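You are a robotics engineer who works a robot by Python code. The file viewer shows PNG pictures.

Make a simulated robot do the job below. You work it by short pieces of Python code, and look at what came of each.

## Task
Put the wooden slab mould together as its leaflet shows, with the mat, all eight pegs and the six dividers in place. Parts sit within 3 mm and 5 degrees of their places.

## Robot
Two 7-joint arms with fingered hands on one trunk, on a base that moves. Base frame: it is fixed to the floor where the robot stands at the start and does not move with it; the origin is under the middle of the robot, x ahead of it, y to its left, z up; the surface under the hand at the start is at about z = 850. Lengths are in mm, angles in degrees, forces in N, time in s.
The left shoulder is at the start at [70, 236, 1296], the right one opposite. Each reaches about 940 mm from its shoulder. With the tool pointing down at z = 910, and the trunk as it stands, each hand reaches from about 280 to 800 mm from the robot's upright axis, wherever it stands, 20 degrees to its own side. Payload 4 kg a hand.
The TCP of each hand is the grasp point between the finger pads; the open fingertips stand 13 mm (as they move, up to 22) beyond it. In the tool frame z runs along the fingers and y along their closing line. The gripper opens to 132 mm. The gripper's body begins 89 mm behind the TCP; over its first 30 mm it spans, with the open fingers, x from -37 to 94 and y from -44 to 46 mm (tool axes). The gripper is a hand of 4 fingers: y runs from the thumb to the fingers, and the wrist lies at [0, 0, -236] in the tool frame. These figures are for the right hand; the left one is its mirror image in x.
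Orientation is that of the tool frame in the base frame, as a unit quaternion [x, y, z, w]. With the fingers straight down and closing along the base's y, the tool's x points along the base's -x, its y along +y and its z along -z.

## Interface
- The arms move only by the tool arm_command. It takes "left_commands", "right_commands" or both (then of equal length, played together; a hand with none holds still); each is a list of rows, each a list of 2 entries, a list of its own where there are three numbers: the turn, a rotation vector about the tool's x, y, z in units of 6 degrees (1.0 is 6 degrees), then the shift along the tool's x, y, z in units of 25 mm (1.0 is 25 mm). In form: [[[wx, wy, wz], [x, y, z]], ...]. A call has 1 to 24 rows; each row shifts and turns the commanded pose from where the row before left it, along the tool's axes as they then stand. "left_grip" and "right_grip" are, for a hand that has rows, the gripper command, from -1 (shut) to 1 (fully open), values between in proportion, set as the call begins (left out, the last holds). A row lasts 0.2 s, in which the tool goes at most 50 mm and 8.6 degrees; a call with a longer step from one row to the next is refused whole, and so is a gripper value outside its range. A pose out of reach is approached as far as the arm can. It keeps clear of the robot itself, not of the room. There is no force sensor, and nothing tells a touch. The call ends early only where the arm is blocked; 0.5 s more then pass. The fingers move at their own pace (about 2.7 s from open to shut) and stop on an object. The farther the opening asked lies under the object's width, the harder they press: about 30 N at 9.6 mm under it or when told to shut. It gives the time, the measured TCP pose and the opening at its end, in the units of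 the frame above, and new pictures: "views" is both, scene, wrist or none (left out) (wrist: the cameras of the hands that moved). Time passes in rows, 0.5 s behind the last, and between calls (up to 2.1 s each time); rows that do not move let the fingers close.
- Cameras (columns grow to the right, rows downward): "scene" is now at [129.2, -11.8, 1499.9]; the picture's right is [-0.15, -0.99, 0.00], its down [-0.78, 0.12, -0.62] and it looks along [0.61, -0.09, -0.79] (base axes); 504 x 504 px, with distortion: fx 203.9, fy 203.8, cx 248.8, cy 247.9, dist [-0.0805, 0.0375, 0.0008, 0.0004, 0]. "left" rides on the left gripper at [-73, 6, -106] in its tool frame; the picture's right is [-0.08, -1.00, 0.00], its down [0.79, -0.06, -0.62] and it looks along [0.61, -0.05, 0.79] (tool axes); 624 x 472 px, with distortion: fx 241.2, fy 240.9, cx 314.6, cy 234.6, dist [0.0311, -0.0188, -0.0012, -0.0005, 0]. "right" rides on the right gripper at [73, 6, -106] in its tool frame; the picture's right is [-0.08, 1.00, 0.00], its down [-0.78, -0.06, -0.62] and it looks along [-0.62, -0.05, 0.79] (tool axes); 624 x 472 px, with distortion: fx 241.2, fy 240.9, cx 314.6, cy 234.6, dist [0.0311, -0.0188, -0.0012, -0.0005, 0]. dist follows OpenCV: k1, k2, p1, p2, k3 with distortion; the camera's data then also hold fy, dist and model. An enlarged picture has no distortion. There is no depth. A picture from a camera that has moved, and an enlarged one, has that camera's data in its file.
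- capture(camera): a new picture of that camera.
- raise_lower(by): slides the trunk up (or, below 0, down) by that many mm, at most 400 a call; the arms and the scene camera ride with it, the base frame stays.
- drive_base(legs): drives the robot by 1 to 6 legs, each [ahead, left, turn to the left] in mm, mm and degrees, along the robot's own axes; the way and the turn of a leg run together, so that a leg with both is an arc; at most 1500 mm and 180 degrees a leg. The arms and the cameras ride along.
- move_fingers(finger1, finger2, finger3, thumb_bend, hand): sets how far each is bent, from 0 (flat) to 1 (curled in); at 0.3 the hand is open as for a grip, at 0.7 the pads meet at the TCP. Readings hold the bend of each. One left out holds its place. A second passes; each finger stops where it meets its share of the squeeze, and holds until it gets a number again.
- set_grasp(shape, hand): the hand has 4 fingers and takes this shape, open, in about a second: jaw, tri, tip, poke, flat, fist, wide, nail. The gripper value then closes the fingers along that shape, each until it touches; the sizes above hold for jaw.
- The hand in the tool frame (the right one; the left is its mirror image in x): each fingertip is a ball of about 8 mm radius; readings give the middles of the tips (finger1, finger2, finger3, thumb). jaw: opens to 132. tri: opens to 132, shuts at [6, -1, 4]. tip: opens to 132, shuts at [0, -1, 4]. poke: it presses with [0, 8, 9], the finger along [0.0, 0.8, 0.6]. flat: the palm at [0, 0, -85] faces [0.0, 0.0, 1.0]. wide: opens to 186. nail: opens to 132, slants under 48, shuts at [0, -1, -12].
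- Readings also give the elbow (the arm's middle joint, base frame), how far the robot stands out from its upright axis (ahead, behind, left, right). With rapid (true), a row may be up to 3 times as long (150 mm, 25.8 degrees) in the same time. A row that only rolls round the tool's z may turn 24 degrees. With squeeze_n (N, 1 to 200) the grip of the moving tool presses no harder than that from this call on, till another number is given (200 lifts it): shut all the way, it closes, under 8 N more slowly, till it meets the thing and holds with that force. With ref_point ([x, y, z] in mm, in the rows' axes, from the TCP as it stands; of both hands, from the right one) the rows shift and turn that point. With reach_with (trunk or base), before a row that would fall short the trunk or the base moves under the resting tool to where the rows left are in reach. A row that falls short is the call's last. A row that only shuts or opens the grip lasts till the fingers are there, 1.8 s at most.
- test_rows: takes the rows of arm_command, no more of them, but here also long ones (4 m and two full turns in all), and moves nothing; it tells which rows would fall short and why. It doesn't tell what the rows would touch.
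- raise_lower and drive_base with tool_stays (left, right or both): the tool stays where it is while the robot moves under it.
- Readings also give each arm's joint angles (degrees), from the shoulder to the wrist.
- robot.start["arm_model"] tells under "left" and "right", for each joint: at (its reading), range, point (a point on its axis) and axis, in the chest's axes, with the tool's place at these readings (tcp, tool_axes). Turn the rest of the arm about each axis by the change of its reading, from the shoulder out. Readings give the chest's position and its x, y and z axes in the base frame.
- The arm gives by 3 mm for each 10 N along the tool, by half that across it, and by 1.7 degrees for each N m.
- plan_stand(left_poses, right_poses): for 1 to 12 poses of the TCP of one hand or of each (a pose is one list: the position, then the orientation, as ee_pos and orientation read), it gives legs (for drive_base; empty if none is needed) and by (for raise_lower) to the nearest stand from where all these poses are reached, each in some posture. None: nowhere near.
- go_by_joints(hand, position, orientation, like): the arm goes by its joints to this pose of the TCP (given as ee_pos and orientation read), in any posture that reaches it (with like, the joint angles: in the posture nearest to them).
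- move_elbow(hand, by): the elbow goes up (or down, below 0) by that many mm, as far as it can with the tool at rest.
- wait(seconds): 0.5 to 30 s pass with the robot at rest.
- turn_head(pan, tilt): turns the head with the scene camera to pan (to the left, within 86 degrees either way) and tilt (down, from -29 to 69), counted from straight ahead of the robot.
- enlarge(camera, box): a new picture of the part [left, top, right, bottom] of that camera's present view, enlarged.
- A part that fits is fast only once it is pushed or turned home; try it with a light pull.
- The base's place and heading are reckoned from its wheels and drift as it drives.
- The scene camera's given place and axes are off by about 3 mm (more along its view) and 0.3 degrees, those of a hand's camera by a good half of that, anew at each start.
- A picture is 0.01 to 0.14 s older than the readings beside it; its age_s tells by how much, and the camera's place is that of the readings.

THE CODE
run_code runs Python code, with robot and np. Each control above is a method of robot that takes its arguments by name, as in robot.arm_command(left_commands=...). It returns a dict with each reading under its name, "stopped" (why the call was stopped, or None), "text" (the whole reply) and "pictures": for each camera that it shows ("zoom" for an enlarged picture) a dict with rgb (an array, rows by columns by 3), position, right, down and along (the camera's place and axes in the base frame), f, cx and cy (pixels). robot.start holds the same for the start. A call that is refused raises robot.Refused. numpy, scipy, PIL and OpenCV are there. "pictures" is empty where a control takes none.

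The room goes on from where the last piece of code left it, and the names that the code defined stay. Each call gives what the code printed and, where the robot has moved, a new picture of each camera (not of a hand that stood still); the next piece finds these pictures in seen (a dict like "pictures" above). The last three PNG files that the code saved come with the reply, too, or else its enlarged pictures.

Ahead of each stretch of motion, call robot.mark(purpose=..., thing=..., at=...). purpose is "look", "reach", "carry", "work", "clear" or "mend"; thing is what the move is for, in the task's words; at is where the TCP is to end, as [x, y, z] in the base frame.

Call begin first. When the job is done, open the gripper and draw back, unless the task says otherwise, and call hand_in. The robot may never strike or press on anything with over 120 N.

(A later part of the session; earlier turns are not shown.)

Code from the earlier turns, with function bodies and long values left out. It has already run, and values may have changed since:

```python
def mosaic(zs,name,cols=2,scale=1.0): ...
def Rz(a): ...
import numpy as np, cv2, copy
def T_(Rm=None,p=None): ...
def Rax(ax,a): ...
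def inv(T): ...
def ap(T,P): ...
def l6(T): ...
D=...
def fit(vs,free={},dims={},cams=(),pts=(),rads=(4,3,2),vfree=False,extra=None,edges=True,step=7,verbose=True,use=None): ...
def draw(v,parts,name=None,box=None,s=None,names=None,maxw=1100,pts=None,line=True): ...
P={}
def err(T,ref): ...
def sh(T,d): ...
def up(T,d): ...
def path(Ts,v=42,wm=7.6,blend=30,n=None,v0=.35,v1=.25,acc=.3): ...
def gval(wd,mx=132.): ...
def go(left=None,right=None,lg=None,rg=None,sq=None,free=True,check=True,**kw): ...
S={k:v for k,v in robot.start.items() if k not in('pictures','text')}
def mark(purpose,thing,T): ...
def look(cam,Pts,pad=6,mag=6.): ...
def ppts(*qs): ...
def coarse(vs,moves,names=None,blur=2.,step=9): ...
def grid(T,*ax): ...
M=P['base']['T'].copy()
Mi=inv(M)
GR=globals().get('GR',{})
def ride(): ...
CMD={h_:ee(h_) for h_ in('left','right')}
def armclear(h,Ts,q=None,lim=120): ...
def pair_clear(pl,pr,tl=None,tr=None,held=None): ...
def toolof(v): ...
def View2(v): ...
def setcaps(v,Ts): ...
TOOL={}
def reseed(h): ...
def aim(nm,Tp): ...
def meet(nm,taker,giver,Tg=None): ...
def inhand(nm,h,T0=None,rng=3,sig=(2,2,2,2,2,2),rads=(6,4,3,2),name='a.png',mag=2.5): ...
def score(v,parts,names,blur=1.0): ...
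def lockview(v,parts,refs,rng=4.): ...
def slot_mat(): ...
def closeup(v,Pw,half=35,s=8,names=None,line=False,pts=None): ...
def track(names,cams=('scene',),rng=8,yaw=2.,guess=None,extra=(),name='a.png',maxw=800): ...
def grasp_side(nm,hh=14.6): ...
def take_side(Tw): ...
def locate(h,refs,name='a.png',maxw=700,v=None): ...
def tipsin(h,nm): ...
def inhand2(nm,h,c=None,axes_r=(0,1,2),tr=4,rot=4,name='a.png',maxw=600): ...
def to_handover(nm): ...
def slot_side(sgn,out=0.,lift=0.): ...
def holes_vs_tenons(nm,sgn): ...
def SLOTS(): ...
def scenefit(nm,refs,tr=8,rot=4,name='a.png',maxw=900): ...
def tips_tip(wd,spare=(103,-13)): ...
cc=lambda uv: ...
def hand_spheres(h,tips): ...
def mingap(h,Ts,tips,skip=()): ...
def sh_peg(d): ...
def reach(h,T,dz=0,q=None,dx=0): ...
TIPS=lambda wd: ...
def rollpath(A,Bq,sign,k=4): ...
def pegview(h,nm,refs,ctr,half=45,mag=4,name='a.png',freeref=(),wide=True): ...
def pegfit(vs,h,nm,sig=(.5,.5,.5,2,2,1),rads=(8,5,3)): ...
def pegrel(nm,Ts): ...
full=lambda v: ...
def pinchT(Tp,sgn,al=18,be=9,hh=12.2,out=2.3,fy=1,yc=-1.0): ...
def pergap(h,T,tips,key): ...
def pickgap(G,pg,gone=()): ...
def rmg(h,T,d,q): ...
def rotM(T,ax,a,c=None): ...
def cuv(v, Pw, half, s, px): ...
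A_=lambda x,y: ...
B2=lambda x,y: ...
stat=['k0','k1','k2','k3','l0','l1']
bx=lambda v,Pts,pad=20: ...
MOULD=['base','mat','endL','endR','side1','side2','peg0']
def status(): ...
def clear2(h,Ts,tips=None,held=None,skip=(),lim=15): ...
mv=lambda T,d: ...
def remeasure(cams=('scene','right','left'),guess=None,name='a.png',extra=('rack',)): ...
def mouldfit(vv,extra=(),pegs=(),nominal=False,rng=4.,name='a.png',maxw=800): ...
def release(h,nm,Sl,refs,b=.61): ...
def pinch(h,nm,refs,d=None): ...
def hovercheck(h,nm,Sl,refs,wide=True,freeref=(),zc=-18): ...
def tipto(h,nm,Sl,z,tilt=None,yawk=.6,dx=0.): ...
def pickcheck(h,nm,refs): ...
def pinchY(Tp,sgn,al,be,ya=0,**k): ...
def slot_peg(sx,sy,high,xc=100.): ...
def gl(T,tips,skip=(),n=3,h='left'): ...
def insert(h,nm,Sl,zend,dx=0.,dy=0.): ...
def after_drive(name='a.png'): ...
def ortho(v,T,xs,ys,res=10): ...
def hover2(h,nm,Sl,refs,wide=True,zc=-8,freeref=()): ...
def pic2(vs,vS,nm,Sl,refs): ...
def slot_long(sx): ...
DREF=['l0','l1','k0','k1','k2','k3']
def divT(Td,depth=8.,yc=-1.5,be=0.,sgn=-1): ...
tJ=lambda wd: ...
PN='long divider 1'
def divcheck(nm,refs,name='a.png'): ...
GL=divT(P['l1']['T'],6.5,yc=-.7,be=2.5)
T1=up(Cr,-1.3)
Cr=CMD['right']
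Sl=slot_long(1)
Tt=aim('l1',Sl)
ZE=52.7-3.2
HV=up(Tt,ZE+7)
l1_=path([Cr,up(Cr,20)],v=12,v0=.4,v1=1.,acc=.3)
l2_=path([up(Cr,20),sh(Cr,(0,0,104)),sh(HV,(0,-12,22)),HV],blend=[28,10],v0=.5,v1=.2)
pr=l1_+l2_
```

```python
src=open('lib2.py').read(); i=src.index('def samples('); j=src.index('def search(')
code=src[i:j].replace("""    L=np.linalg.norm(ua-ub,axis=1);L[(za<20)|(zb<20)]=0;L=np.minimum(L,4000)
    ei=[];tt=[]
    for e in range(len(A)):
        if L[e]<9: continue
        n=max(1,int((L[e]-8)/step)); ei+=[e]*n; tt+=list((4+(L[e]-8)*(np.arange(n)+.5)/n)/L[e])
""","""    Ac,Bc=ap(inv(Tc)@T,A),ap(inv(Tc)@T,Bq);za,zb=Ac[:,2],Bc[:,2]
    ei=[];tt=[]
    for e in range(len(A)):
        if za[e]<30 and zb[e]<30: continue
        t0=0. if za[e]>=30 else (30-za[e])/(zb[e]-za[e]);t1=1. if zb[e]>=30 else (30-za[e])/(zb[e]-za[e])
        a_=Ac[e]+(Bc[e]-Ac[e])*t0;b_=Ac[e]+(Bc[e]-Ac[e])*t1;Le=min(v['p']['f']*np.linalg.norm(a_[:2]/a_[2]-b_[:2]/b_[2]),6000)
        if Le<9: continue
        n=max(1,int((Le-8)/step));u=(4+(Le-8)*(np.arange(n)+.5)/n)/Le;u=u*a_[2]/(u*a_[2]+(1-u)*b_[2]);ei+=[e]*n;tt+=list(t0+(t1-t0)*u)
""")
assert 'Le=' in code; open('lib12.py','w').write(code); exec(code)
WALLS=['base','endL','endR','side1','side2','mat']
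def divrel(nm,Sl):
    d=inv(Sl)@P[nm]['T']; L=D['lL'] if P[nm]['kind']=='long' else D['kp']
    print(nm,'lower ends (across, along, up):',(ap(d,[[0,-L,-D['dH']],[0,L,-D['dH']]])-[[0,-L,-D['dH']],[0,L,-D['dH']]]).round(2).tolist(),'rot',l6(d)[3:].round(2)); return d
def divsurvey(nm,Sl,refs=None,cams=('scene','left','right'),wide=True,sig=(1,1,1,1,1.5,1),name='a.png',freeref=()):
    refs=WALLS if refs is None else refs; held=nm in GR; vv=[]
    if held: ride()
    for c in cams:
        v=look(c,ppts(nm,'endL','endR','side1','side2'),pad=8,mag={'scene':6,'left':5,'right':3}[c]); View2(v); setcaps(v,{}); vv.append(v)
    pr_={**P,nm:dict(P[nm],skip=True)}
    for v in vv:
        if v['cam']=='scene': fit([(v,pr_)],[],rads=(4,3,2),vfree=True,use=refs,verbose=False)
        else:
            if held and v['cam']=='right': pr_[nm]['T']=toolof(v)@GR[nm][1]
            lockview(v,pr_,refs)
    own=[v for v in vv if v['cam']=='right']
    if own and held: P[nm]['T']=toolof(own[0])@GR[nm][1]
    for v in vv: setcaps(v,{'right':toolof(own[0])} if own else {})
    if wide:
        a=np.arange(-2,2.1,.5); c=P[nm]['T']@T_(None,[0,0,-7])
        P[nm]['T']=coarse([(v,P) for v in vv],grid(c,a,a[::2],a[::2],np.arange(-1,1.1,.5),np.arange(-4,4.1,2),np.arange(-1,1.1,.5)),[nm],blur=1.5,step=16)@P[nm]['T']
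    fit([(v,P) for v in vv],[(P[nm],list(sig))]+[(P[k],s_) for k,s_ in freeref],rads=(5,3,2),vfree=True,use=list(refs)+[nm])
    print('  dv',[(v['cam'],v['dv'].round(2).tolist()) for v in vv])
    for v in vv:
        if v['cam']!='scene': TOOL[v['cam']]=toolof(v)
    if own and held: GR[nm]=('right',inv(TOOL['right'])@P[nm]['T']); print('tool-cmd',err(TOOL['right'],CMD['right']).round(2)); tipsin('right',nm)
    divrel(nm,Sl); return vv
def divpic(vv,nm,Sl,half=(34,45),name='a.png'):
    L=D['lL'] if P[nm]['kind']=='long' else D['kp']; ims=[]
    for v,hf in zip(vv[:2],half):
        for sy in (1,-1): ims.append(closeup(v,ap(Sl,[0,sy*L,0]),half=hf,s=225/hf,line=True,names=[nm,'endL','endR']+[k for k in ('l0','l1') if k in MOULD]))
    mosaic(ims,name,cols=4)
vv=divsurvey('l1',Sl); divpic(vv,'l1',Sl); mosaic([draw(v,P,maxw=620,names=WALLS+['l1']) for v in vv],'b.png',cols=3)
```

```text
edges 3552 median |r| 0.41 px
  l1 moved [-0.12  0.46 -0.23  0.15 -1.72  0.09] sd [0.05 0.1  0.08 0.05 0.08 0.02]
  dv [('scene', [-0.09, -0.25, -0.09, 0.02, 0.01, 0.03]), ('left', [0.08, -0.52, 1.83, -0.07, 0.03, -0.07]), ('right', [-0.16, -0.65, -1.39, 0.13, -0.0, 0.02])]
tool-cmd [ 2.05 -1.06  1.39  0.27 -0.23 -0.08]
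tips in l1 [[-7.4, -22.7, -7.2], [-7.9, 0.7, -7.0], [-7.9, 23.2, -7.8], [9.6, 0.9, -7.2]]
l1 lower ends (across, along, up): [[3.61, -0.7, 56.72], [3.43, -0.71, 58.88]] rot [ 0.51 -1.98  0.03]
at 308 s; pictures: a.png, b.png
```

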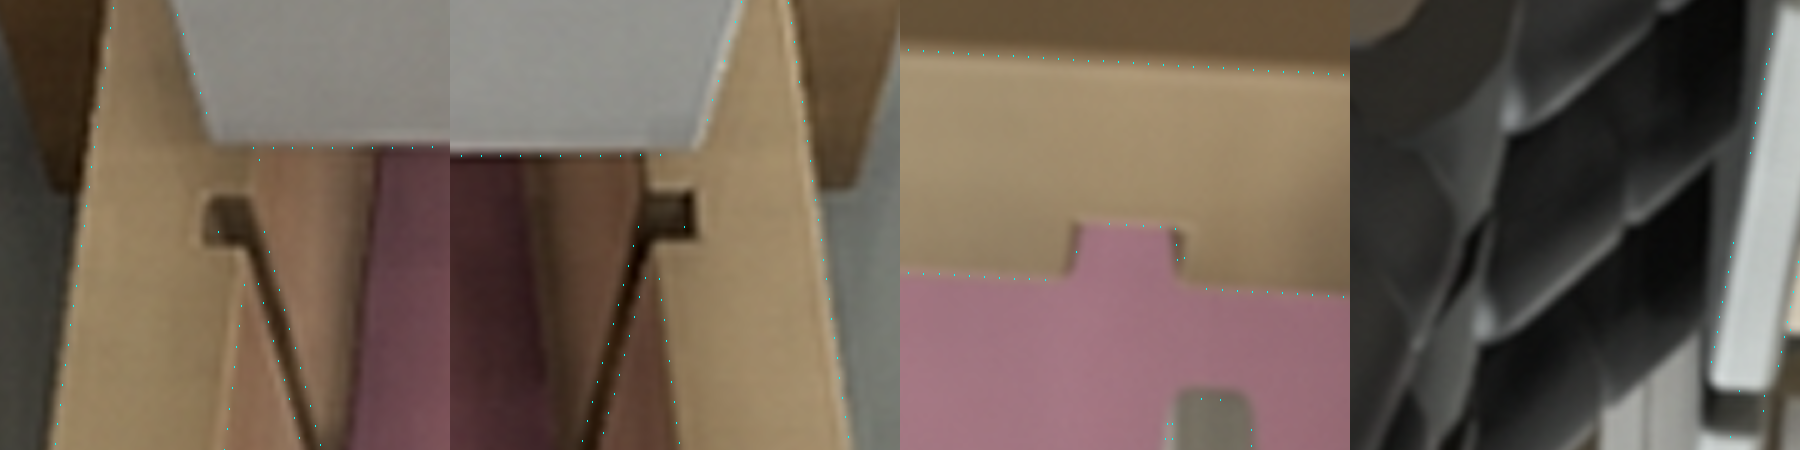

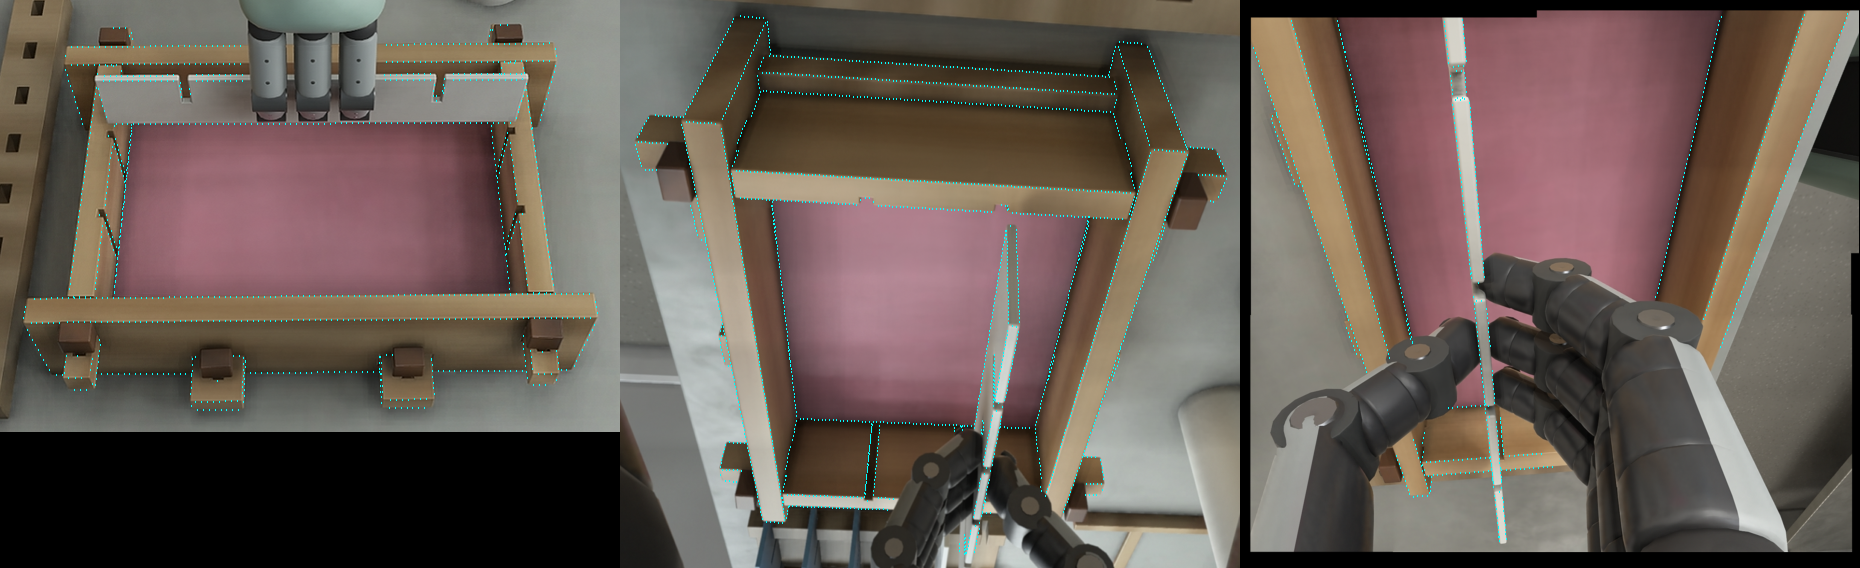

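```python
reseed('right'); T1=up(aim('l1',Sl),ZE+2.8); pr=path([CMD['right'],T1],v=5,wm=1.2,n=3); clear2('right',pr,held='l1'); go(right=pr,free=False)
vv=divsurvey('l1',Sl,wide=False); divpic(vv,'l1',Sl)
```

```text
right 4 rows: p-endL 6.1 | p-endL 4.8 | p-endL 3.4 | p-endL 2.9
right M-pos [-11.5   1.3  99.3] w 0.1 q [104, 6, -112, 91, -70, 17, -6] elbow [ -91. -255.  504.] | off (M axes) [-2.18  1.19 -1.    0.01  0.18  0.15]
edges 3585 median |r| 0.40 px
  l1 moved [-0.05 -0.08  0.04  0.01 -0.11 -0.02] sd [0.05 0.09 0.08 0.05 0.07 0.02]
  dv [('scene', [-0.09, -0.28, -0.13, 0.02, 0.02, 0.03]), ('left', [0.28, -0.38, 1.75, -0.06, 0.01, -0.08]), ('right', [1.0, 0.86, 0.02, 0.12, -0.06, 0.02])]
tool-cmd [-1.05  0.13 -0.31 -0.2   0.22  0.06]
tips in l1 [[-7.5, -22.7, -7.3], [-8.0, 0.7, -7.1], [-8.0, 23.2, -7.9], [9.5, 0.9, -7.4]]
l1 lower ends (across, along, up): [[-0.94, -0.07, 52.55], [-1.26, -0.07, 51.62]] rot [-0.22  0.14  0.07]
at 309 s; pictures: scene, right, a.png
```

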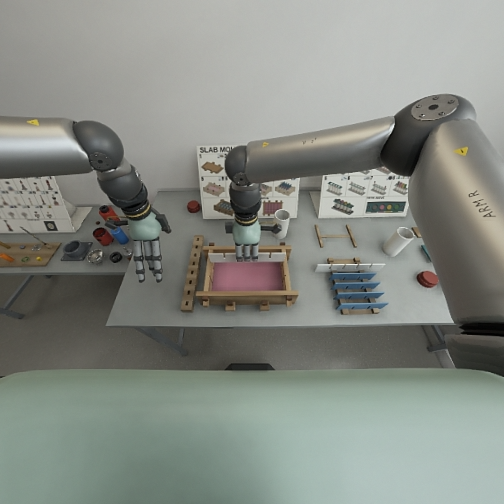

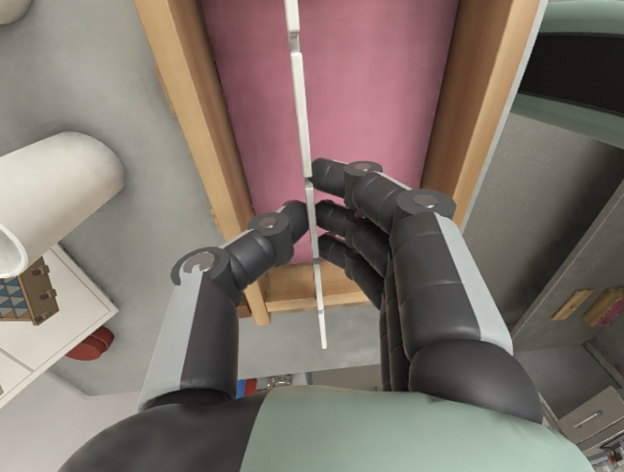

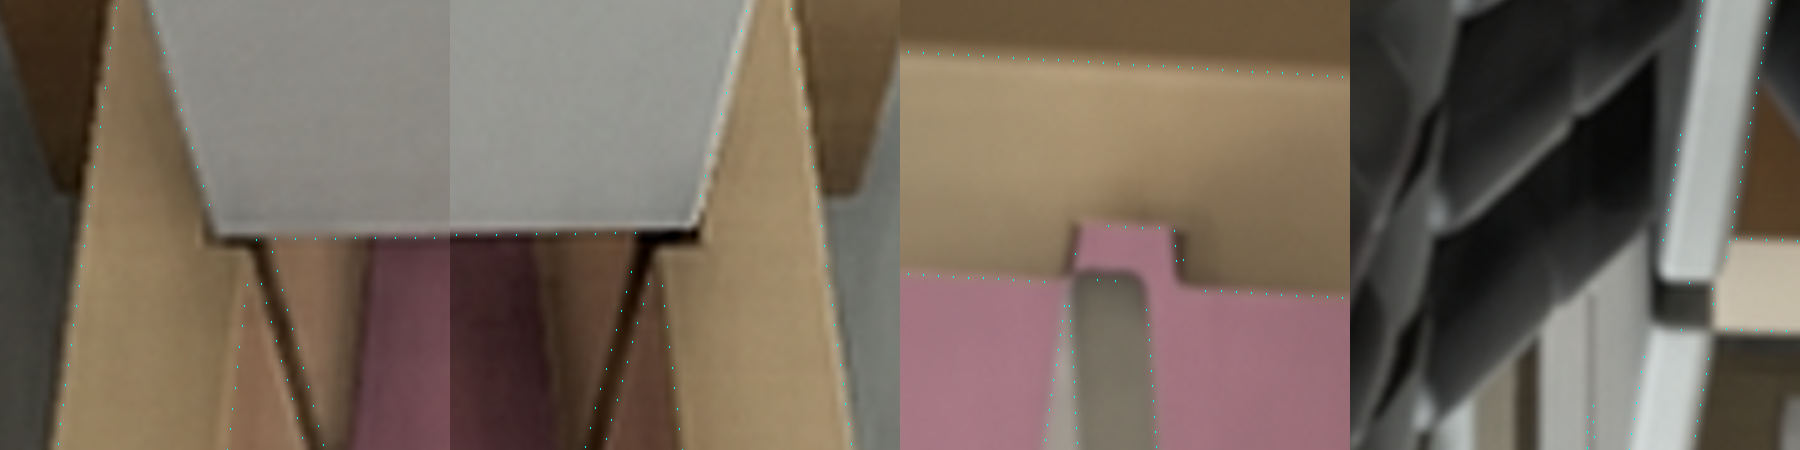

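```python
Cr=CMD['right']; T1=sh(Cr,(1.1,0,-.6)); go(right=[T1],free=False)
vv=divsurvey('l1',Sl,wide=False); divpic(vv,'l1',Sl)
```

```text
right M-pos [-9.5 -0.8 97.3] w 0.1 q [104, 6, -113, 90, -70, 18, -7] elbow [ -91. -255.  504.] | off (M axes) [-1.26 -0.87 -2.4   0.08  0.27  0.15]
edges 3613 median |r| 0.43 px
  l1 moved [ 0.08  0.78 -0.26 -0.14  0.01  0.02] sd [0.05 0.1  0.08 0.05 0.08 0.02]
  dv [('scene', [-0.08, -0.26, -0.12, 0.02, 0.01, 0.03]), ('left', [0.23, -0.54, 1.72, -0.07, 0.02, -0.08]), ('right', [-1.18, 0.97, -1.6, 0.16, -0.03, 0.04])]
tool-cmd [-0.86 -1.05  0.32 -0.17  0.2   0.02]
tips in l1 [[-7.5, -22.6, -7.3], [-8.0, 0.8, -7.0], [-8.0, 23.3, -7.8], [9.5, 0.9, -7.3]]
l1 lower ends (across, along, up): [[0.45, -1.26, 52.49], [0.04, -1.26, 51.56]] rot [-0.22  0.11  0.09]
at 310 s; pictures: scene, a.png
```

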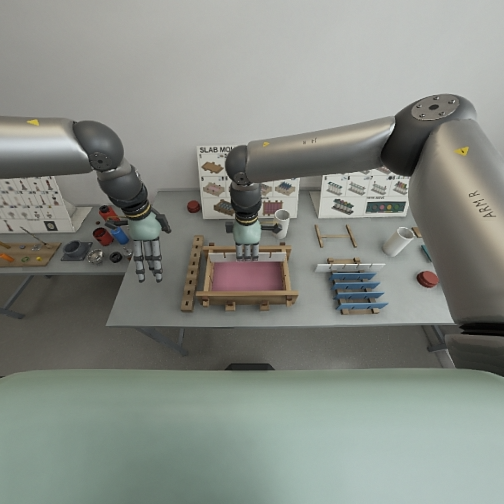

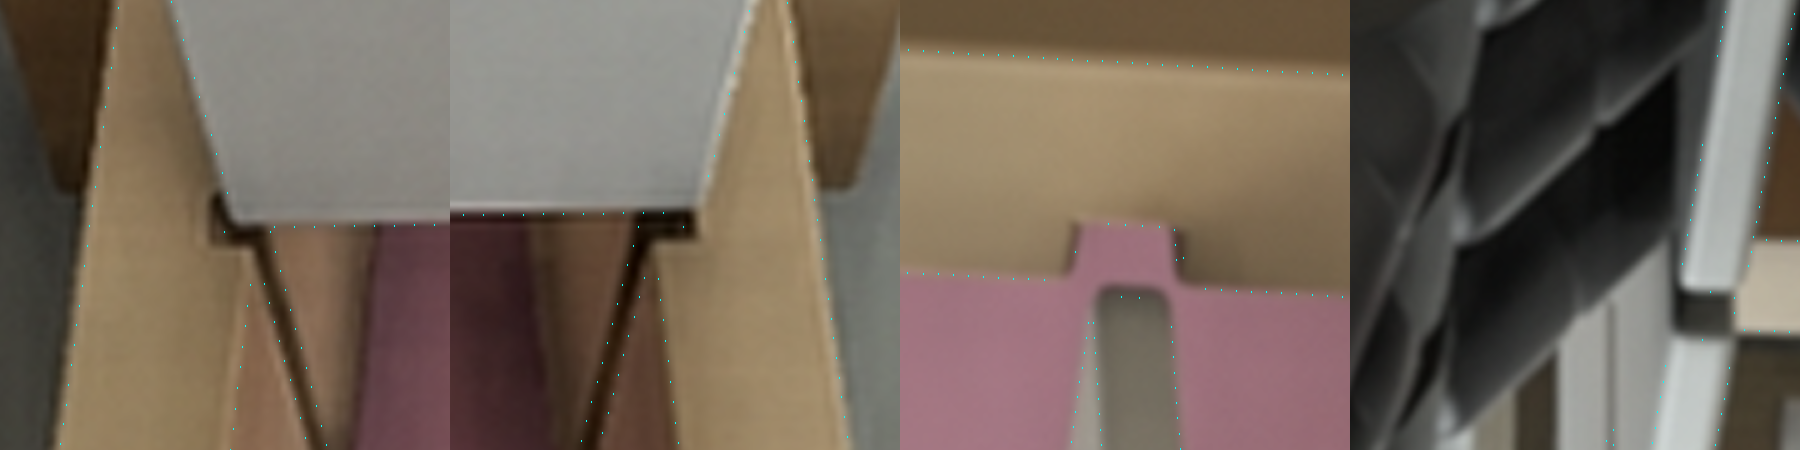

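```python
Cr=CMD['right']; pr=[sh(Cr,(-.2,1.1,-z)) for z in (0,1.2,3,5.5,7.5)]; go(right=pr,free=False)
vv=divsurvey('l1',Sl,wide=False); divpic(vv,'l1',Sl)
```

```text
right M-pos [-9.7  1.5 90.7] w 0.0 q [103, 6, -113, 90, -69, 17, -7] elbow [ -93. -250.  501.] | off (M axes) [-1.28  0.32 -1.5   0.08  0.27  0.15]
edges 3571 median |r| 0.43 px
  l1 moved [ 0.06  0.51 -0.07 -0.21  0.23 -0.02] sd [0.04 0.1  0.07 0.05 0.08 0.02]
  dv [('scene', [-0.09, -0.24, -0.04, 0.03, 0.01, 0.03]), ('left', [0.33, -0.51, 1.74, -0.07, 0.01, -0.08]), ('right', [-0.72, -0.85, -1.39, 0.2, -0.04, 0.02])]
tool-cmd [-0.87 -0.29 -0.23 -0.18  0.25  0.03]
tips in l1 [[-7.6, -22.7, -7.4], [-8.1, 0.7, -7.0], [-7.3, 23.6, -8.0], [9.5, 0.9, -7.2]]
l1 lower ends (across, along, up): [[0.1, 0.53, 44.74], [-0.39, 0.53, 43.25]] rot [-0.35  0.4   0.11]
at 311 s; pictures: scene, right, a.png
```

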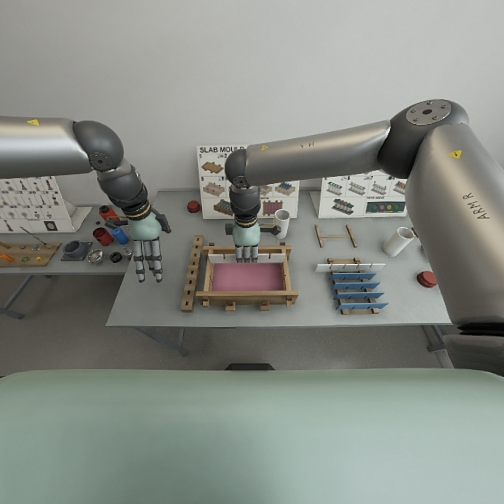

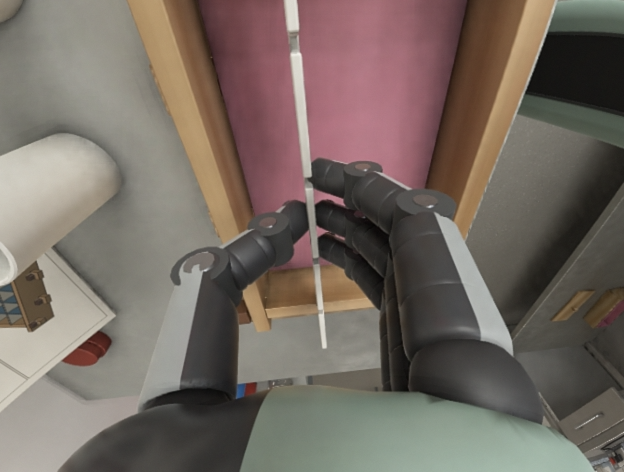

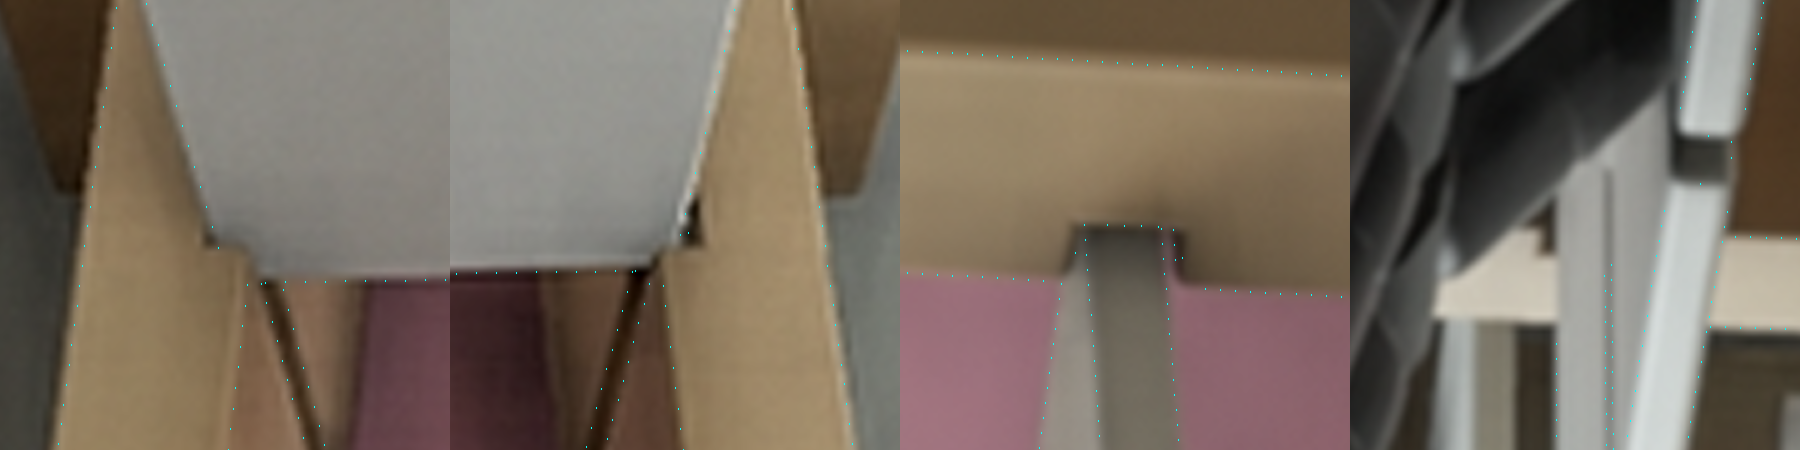

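```python
reseed('right'); Cr=CMD['right']; T1=up(aim('l1',Sl),-.3); print(err(T1,Cr).round(2))
pr=path([Cr,T1],v=9,v0=.4,v1=.25,acc=.3); clear2('right',pr,skip=('l1',)); mark('carry',PN,T1); go(right=pr,free=False)
vv=divsurvey('l1',Sl,wide=False); mosaic([draw(v,P,maxw=620,names=WALLS+['l1']) for v in vv],'a.png',cols=3)
```

```text
[ -0.15  -0.81 -44.29   0.35  -0.4   -0.11]
right 8 rows: - | - | - | - | - | - | - | -
right M-pos [-10.1  -1.1  47.8] w 0.0 q [98, 5, -115, 88, -67, 13, -8] elbow [ -88. -248.  474.] | off (M axes) [-0.67 -1.2   0.12 -0.29 -0.01  0.33]
edges 3490 median |r| 0.49 px
  l1 moved [ 0.08  1.28 -0.44  0.34 -0.2  -0.19] sd [0.04 0.12 0.09 0.06 0.1  0.02]
  dv [('scene', [-0.06, -0.08, 0.33, 0.03, 0.01, 0.05]), ('left', [0.41, -0.68, 1.81, -0.07, -0.0, -0.07]), ('right', [-0.13, -0.02, -0.82, 0.2, -0.13, 0.02])]
tool-cmd [ 0.47 -0.99  1.85 -0.45 -0.14  0.17]
tips in l1 [[-7.6, -22.7, -7.0], [-8.1, 0.7, -6.8], [-7.4, 23.6, -8.0], [9.4, 0.8, -7.1]]
l1 lower ends (across, along, up): [[0.94, -0.95, 1.31], [0.68, -0.95, 1.47]] rot [ 0.04 -0.42  0.06]
at 313 s; pictures: scene, right, a.png
```

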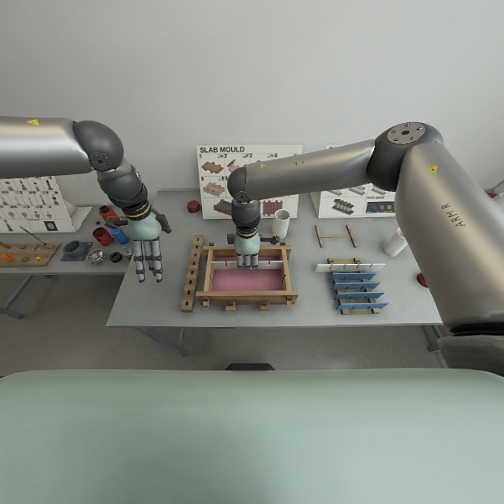

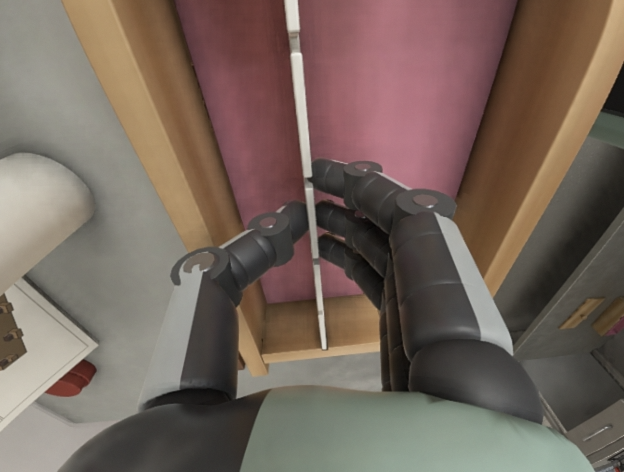

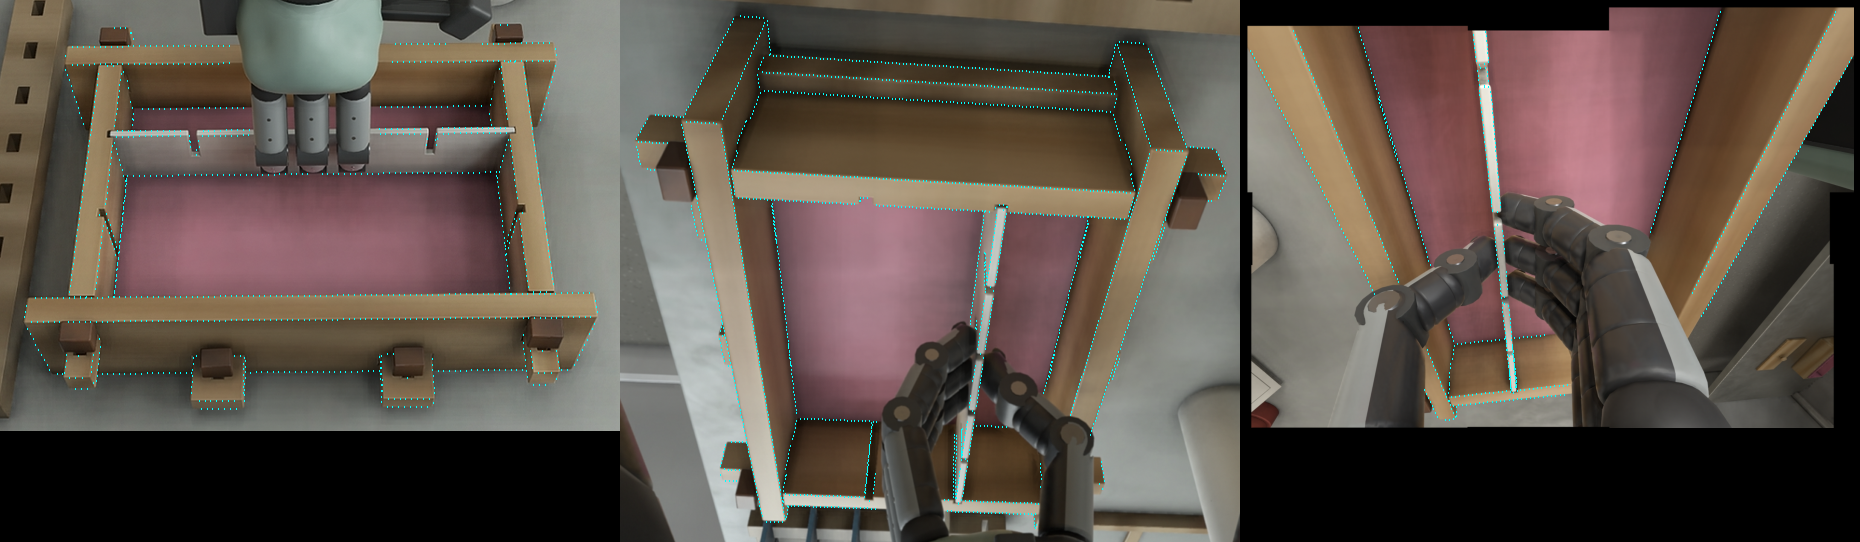

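```python
Cr=CMD['right']; go(right=[sh(Cr,(-.2,.7,.9)),sh(Cr,(-.3,1.3,1.3))],free=False)
def slot_long(sx):
    B_=P['base']['T']; E=[]
    for k,sy in (('endL',-1),('endR',1)):
        T=P[k]['T']; s=np.sign((inv(B_)@T)[0,0]); E.append(ap(inv(B_)@T,[s*sx*D['es'],0,D['eH']]))
    c=(E[0]+E[1])/2; d=E[1]-E[0]; return B_@T_(Rz(-np.degrees(np.arctan2(d[0],d[1]))),[c[0],c[1]*.4,52.6])
Sl=slot_long(1); vv=divsurvey('l1',Sl,wide=False); print(l6(inv(P['base']['T'])@P['l1']['T']).round(2)); divpic(vv,'l1',Sl)
```

```text
right M-pos [-9.7  0.3 47.3] w 0.0 q [98, 5, -115, 88, -67, 13, -7] elbow [ -87. -247.  472.] | off (M axes) [ 0.08 -1.09 -1.68 -0.29 -0.01  0.17]
edges 3611 median |r| 0.48 px
  l1 moved [-0.12  0.99 -0.13 -0.12 -0.61 -0.01] sd [0.04 0.12 0.08 0.06 0.07 0.02]
  dv [('scene', [-0.06, -0.09, 0.15, 0.03, -0.0, 0.04]), ('left', [0.18, -0.52, 1.74, -0.06, 0.01, -0.06]), ('right', [-0.01, 0.19, -0.96, 0.08, -0.12, -0.03])]
tool-cmd [-0.   -1.4   0.66 -0.48 -0.21  0.11]
tips in l1 [[-7.6, -22.7, -6.9], [-8.1, 0.7, -6.8], [-7.4, 23.6, -7.9], [9.4, 0.8, -7.3]]
l1 lower ends (across, along, up): [[0.66, -0.39, 0.23], [0.42, -0.39, 0.28]] rot [ 0.01 -1.06  0.06]
[26.77 -0.59 52.85  0.01 -1.06 -0.02]
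at 314 s; pictures: scene, a.png
```

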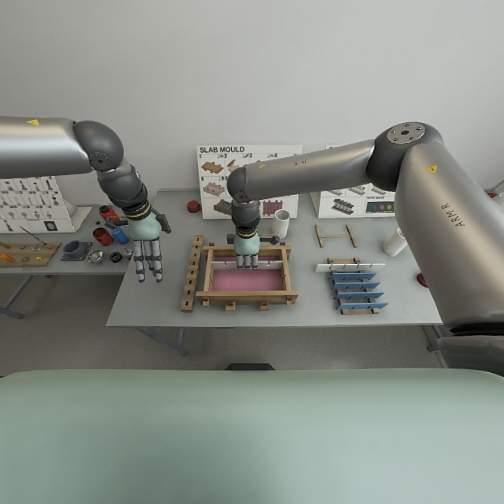

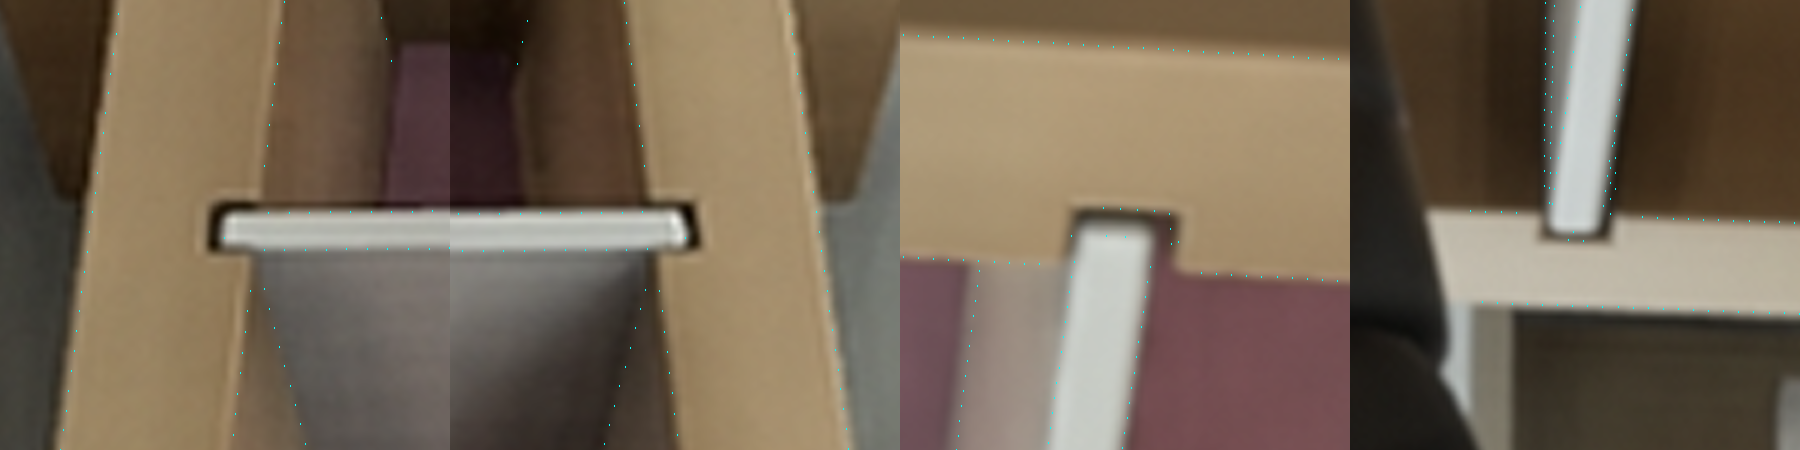

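```python
del GR['l1']; MOULD.append('l1'); DREF.remove('l1'); stat.remove('l1'); reseed('right'); Cr=CMD['right']
mark('clear',PN,Cr); go(right=[Cr.copy(),Cr.copy()],rg=gval(10),free=False); print(S['right_fingertips'])
P['l0']['T']=M@T_(None,[-8.4,-370.2,26.9]); GL=divT(P['l0']['T'],6.5,yc=-.7,be=2.); HL=up(GL,20)
pr=[up(Cr,4),up(Cr,16)]+path([up(Cr,16),up(Cr,50),sh(HL,(0,12,52)),HL],blend=[16,22],v0=.5,v1=.2); clear2('right',pr,lim=20)
PN='long divider 2'; mark('reach',PN,GL); go(right=pr,free=False); vR=divcheck('l0',DREF)
```

```text
right M-pos [-10.    0.8  47.3] w 9.6 q [98, 5, -115, 88, -67, 13, -7] elbow [ -87. -247.  472.] | off (M axes) [-0.21  0.77 -2.33  0.19  0.2   0.22]
[[23.0, 13.1, 5.9], [-0.2, 12.1, 5.2], [-22.4, 12.0, 5.0], [-0.6, -13.5, 2.9]]
right 15 rows: l1 2.4 | l1 2.4 | l1 8.9 | - | - | - | - | - | - | - | - | - | - | l0 15.5 | l0 9.0
right M-pos [  -9.7 -368.5   39. ] w 9.8 q [104, 55, -127, 100, -65, 5, -46] elbow [-219. -512.  476.] | off (M axes) [-0.76  1.67 -5.85  0.56 -0.26 -0.5 ]
edges 1422 median |r| 0.54 px
  l0 moved [-0.07  0.03  0.02 -0.01  0.09  0.03] sd [0.04 0.06 0.09 0.05 0.08 0.03]
tool-cmd [-1.13  3.03 -4.73  0.33 -0.18 -0.42] [  -8.47 -370.17   26.92   -0.01    0.09    0.03]
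tips in l0 [[-15.1, -19.9, 7.5], [-15.4, 3.6, 8.7], [-13.6, 25.5, 8.7], [11.8, 3.5, 9.9]]
a.png box 3 -8 scale 0.710
at 319 s; pictures: scene, right, a.png
```

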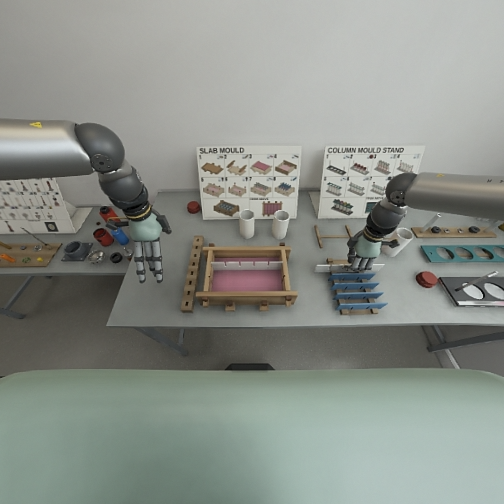

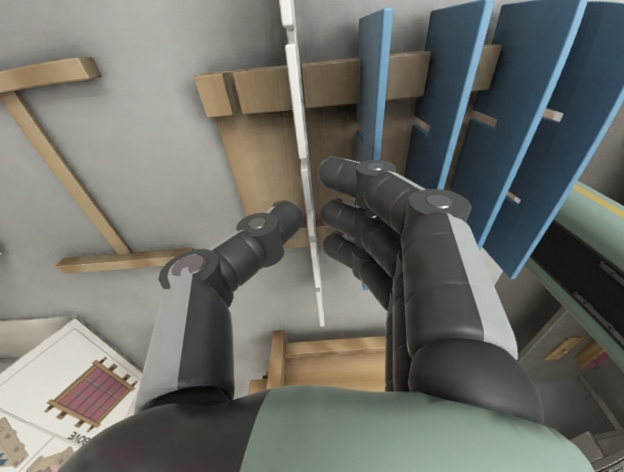

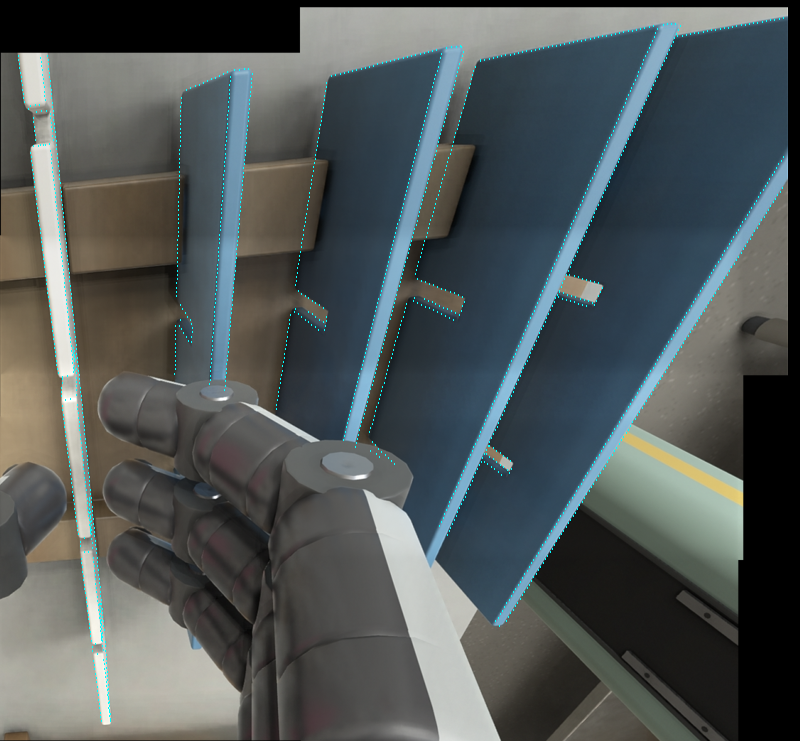

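```python
reseed('right'); Cr=CMD['right']; GL=divT(P['l0']['T'],6.8,yc=-.5,be=2.)
pr=path([Cr,up(GL,11),GL],v=9,blend=3); clear2('right',pr); go(right=pr,free=False); vR=divcheck('l0',DREF); print(gl(TOOL['right'],S['right_fingertips'],h='right'))
```

```text
right 5 rows: l0 4.8 | l0 3.2 | l0 2.6 | l0 2.6 | k3 2.1
right M-pos [  -8.7 -370.8   24.7] w 9.8 q [101, 55, -124, 99, -66, 4, -48] elbow [-219. -515.  460.] | off (M axes) [ 0.16 -0.61  0.13  0.22 -0.05  0.05]
edges 1290 median |r| 0.53 px
  l0 moved [-0.11  0.06 -0.01  0.01 -0.03  0.02] sd [0.05 0.06 0.08 0.04 0.08 0.03]
tool-cmd [-0.29  0.1   1.52  0.06 -0.    0.07] [  -8.58 -370.11   26.91    0.      0.06    0.05]
tips in l0 [[-13.8, -23.0, -6.3], [-14.3, 0.5, -5.3], [-12.7, 22.4, -5.4], [12.9, 0.7, -4.2]]
a.png box 1 25 scale 0.716
[('l0', 2.8), ('k3', 2.8), ('divrack', 16.5)]
at 320 s; pictures: scene, right, a.png
```

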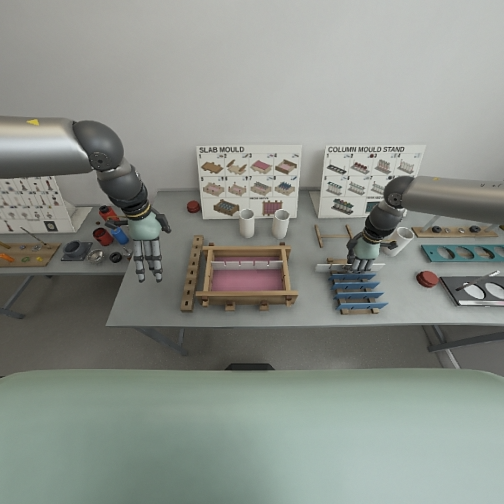

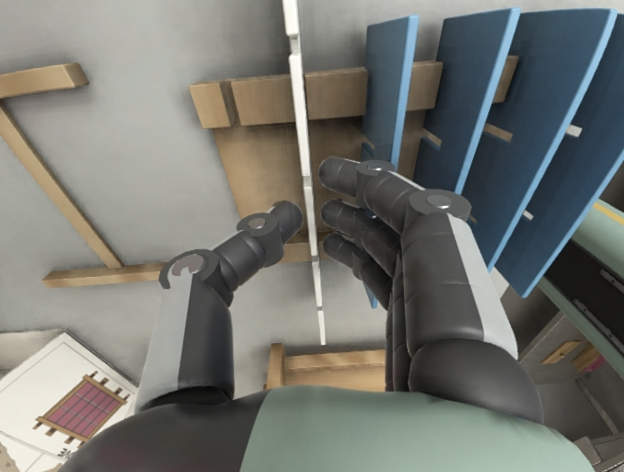

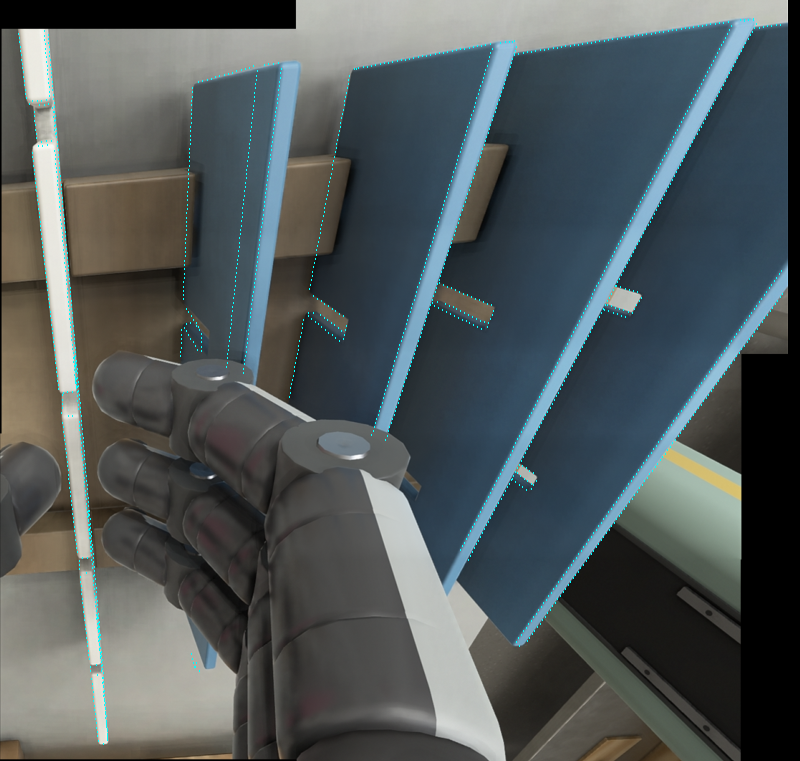

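```python
Cr=CMD['right']; T1=sh(Cr,(.4,0,-1.2)); go(right=[T1]*6,rg=-1.,sq=15,free=False); print(S['right_fingertips'])
vR=divcheck('l0',['l0','k0','k1','k2']); GR['l0']=('right',inv(TOOL['right'])@P['l0']['T'])
G=coarse([(vR,P)],grid(P['k3']['T']@T_(None,[0,0,-45]),np.arange(-1,1.1,.5),0,0,0,np.arange(-8,2.1,.5),np.arange(-1,1.1,.5)),['k3'],blur=1.5,step=10); P['k3']['T']=G@P['k3']['T']
fit([(vR,P)],[(P['k3'],[1,1,.3,.1,1,.5])],rads=(4,3,2),use=['k3']); print(l6(Mi@P['k3']['T']).round(2)); draw(vR,P,'a.png',maxw=800,names=DREF);
```

```text
right M-pos [  -9.1 -370.1   22.9] w 1.1 q [101, 55, -124, 99, -66, 4, -48] elbow [-221. -509.  458.] | off (M axes) [-0.68  0.12 -0.47  0.22 -0.05 -0.04]
[[23.5, 7.5, 3.7], [-0.5, 6.9, 5.7], [-23.2, 6.7, 4.7], [0.4, -8.8, 2.7]]
edges 1157 median |r| 0.59 px
  l0 moved [-0.56  0.2   0.05  0.01 -0.5  -0.02] sd [0.05 0.06 0.09 0.05 0.09 0.03]
tool-cmd [-1.09 -0.1   0.31  0.09  0.17  0.01] [  -9.14 -369.91   26.96    0.01   -0.45    0.03]
tips in l0 [[-8.1, -23.9, -6.7], [-7.6, 0.1, -8.7], [-7.3, 22.8, -7.7], [8.3, -0.8, -6.4]]
a.png box 6 23 scale 0.716
edges 194 median |r| 1.01 px
  k3 moved [-0.04 -0.01 -0.25  0.05 -0.22 -0.12] sd [0.13 0.04 0.22 0.08 0.11 0.11]
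[ -47.63 -370.19   26.7     0.09   -3.93   -0.12]
a.png box 6 23 scale 0.716
at 322 s; pictures: scene, right, a.png
```

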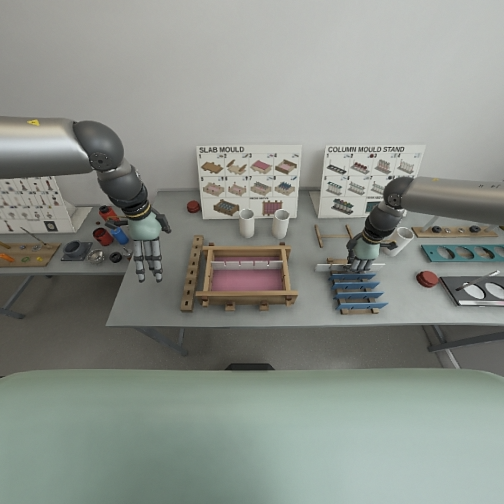

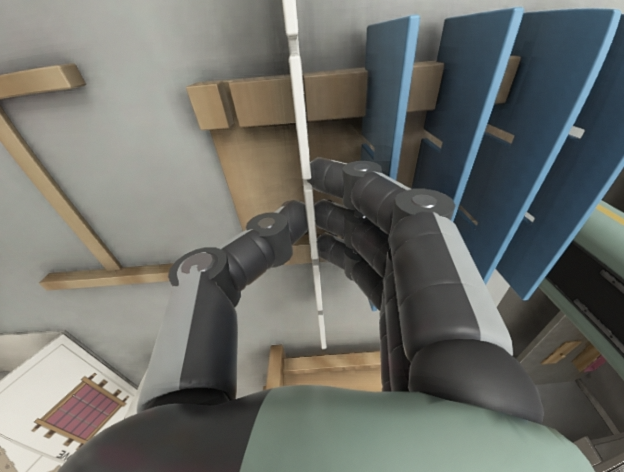

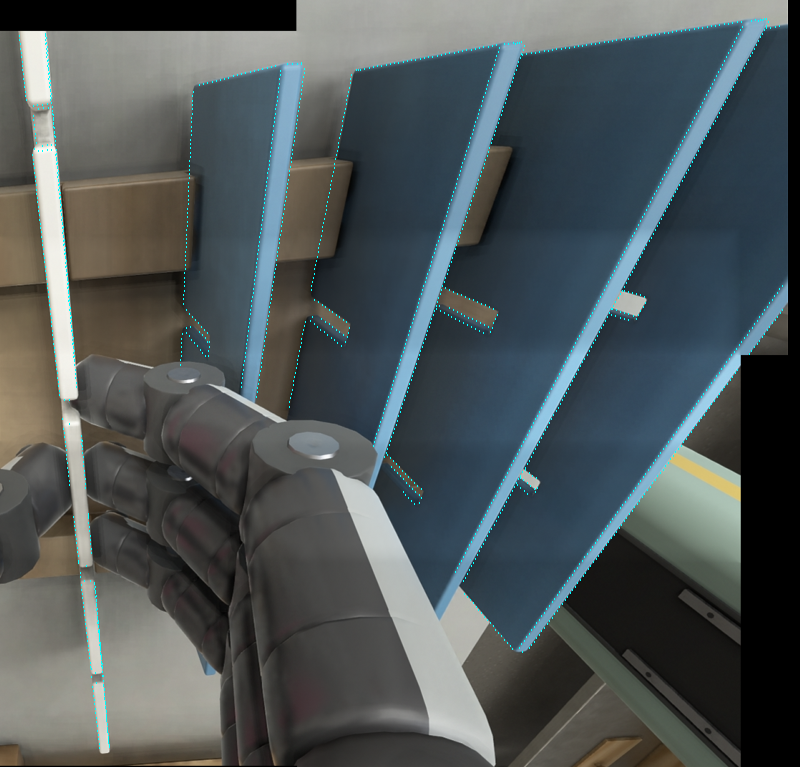

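```python
reseed('right'); Cr=CMD['right']; Sl=slot_long(-1); ZE=48.2
Tt=aim('l0',Sl@T_(None,[0,0,-7])@T_(Rax('y',1.2))@T_(None,[0,0,7])); HV=up(Tt,ZE+8)
l1_=path([Cr,up(Cr,20)],v=12,v0=.4,v1=1.,acc=.3)
l2_=path([up(Cr,20),sh(Cr,(0,0,106)),sh(HV,(0,-12,22)),HV],blend=[28,10],v0=.5,v1=.2)
pr=l1_+l2_; clear2('right',pr,held='l0',lim=22); armclear('right',pr); pair_clear([CMD['left']],pr,held='l0')
mark('carry',PN,HV); go(right=pr,free=False); ride(); print(S['right_fingertips'])
vv=divsurvey('l0',Sl,refs=WALLS+['l1'],freeref=[('l1',[.5,.7,.3,.1,1,.2])]); print(l6(inv(P['base']['T'])@P['l1']['T']).round(2)); mosaic([draw(v,P,maxw=620,names=WALLS+['l1','l0']) for v in vv],'a.png',cols=3)
```

```text
right 17 rows: p-divrack -10.6 | p-divrack -11.4 | p-divrack -4.3 | p-divrack 7.7 | - | - | - | - | - | - | - | - | - | - | - | p-endL 14.8 | p-endL 8.0
right arm gaps: [] end q [ 107.    8. -112.  104.  -67.   15.    4.] miss 0.0
hand-hand [505, 505, 505, 502, 497, 479, 441, 402, 363, 325, 286, 248, 210, 172, 143, 135, 134]
free hand-part [499, 498, 494, 485, 471, 445, 409, 373, 338, 305, 272, 237, 200, 164, 137, 133, 132]
right M-pos [-65.4   0.  105.6] w 1.0 q [106, 9, -111, 104, -68, 15, 4] elbow [ -96. -269.  519.] | off (M axes) [-1.52  0.41  0.15  0.11  0.26 -0.07]
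[[23.5, 7.5, 3.7], [-0.5, 6.9, 5.7], [-23.2, 6.7, 4.7], [0.4, -8.8, 2.7]]
edges 4138 median |r| 0.39 px
  l0 moved [ 0.43 -0.22 -0.39  0.26 -0.02  0.06] sd [0.05 0.07 0.07 0.05 0.07 0.02]
  l1 moved [ 0.43 -0.17 -0.24  0.    0.74 -0.01] sd [0.04 0.07 0.08 0.05 0.08 0.02]
  dv [('scene', [-0.19, -0.25, 0.14, 0.02, 0.01, 0.05]), ('left', [1.51, -0.61, 1.43, 0.07, -0.0, -0.07]), ('right', [0.66, -0.48, -0.68, 0.22, -0.12, -0.0])]
tool-cmd [-0.44  0.15  1.74  0.04  0.09 -0.16]
tips in l0 [[-8.0, -23.9, -7.2], [-7.5, 0.1, -9.0], [-7.2, 22.8, -7.9], [8.4, -0.8, -6.8]]
l0 lower ends (across, along, up): [[-1.5, 0.02, 58.87], [-1.03, 0.01, 57.79]] rot [-0.25  1.04 -0.11]
[27.21 -0.76 52.61  0.01 -0.33 -0.02]
at 326 s; pictures: scene, right, a.png
```

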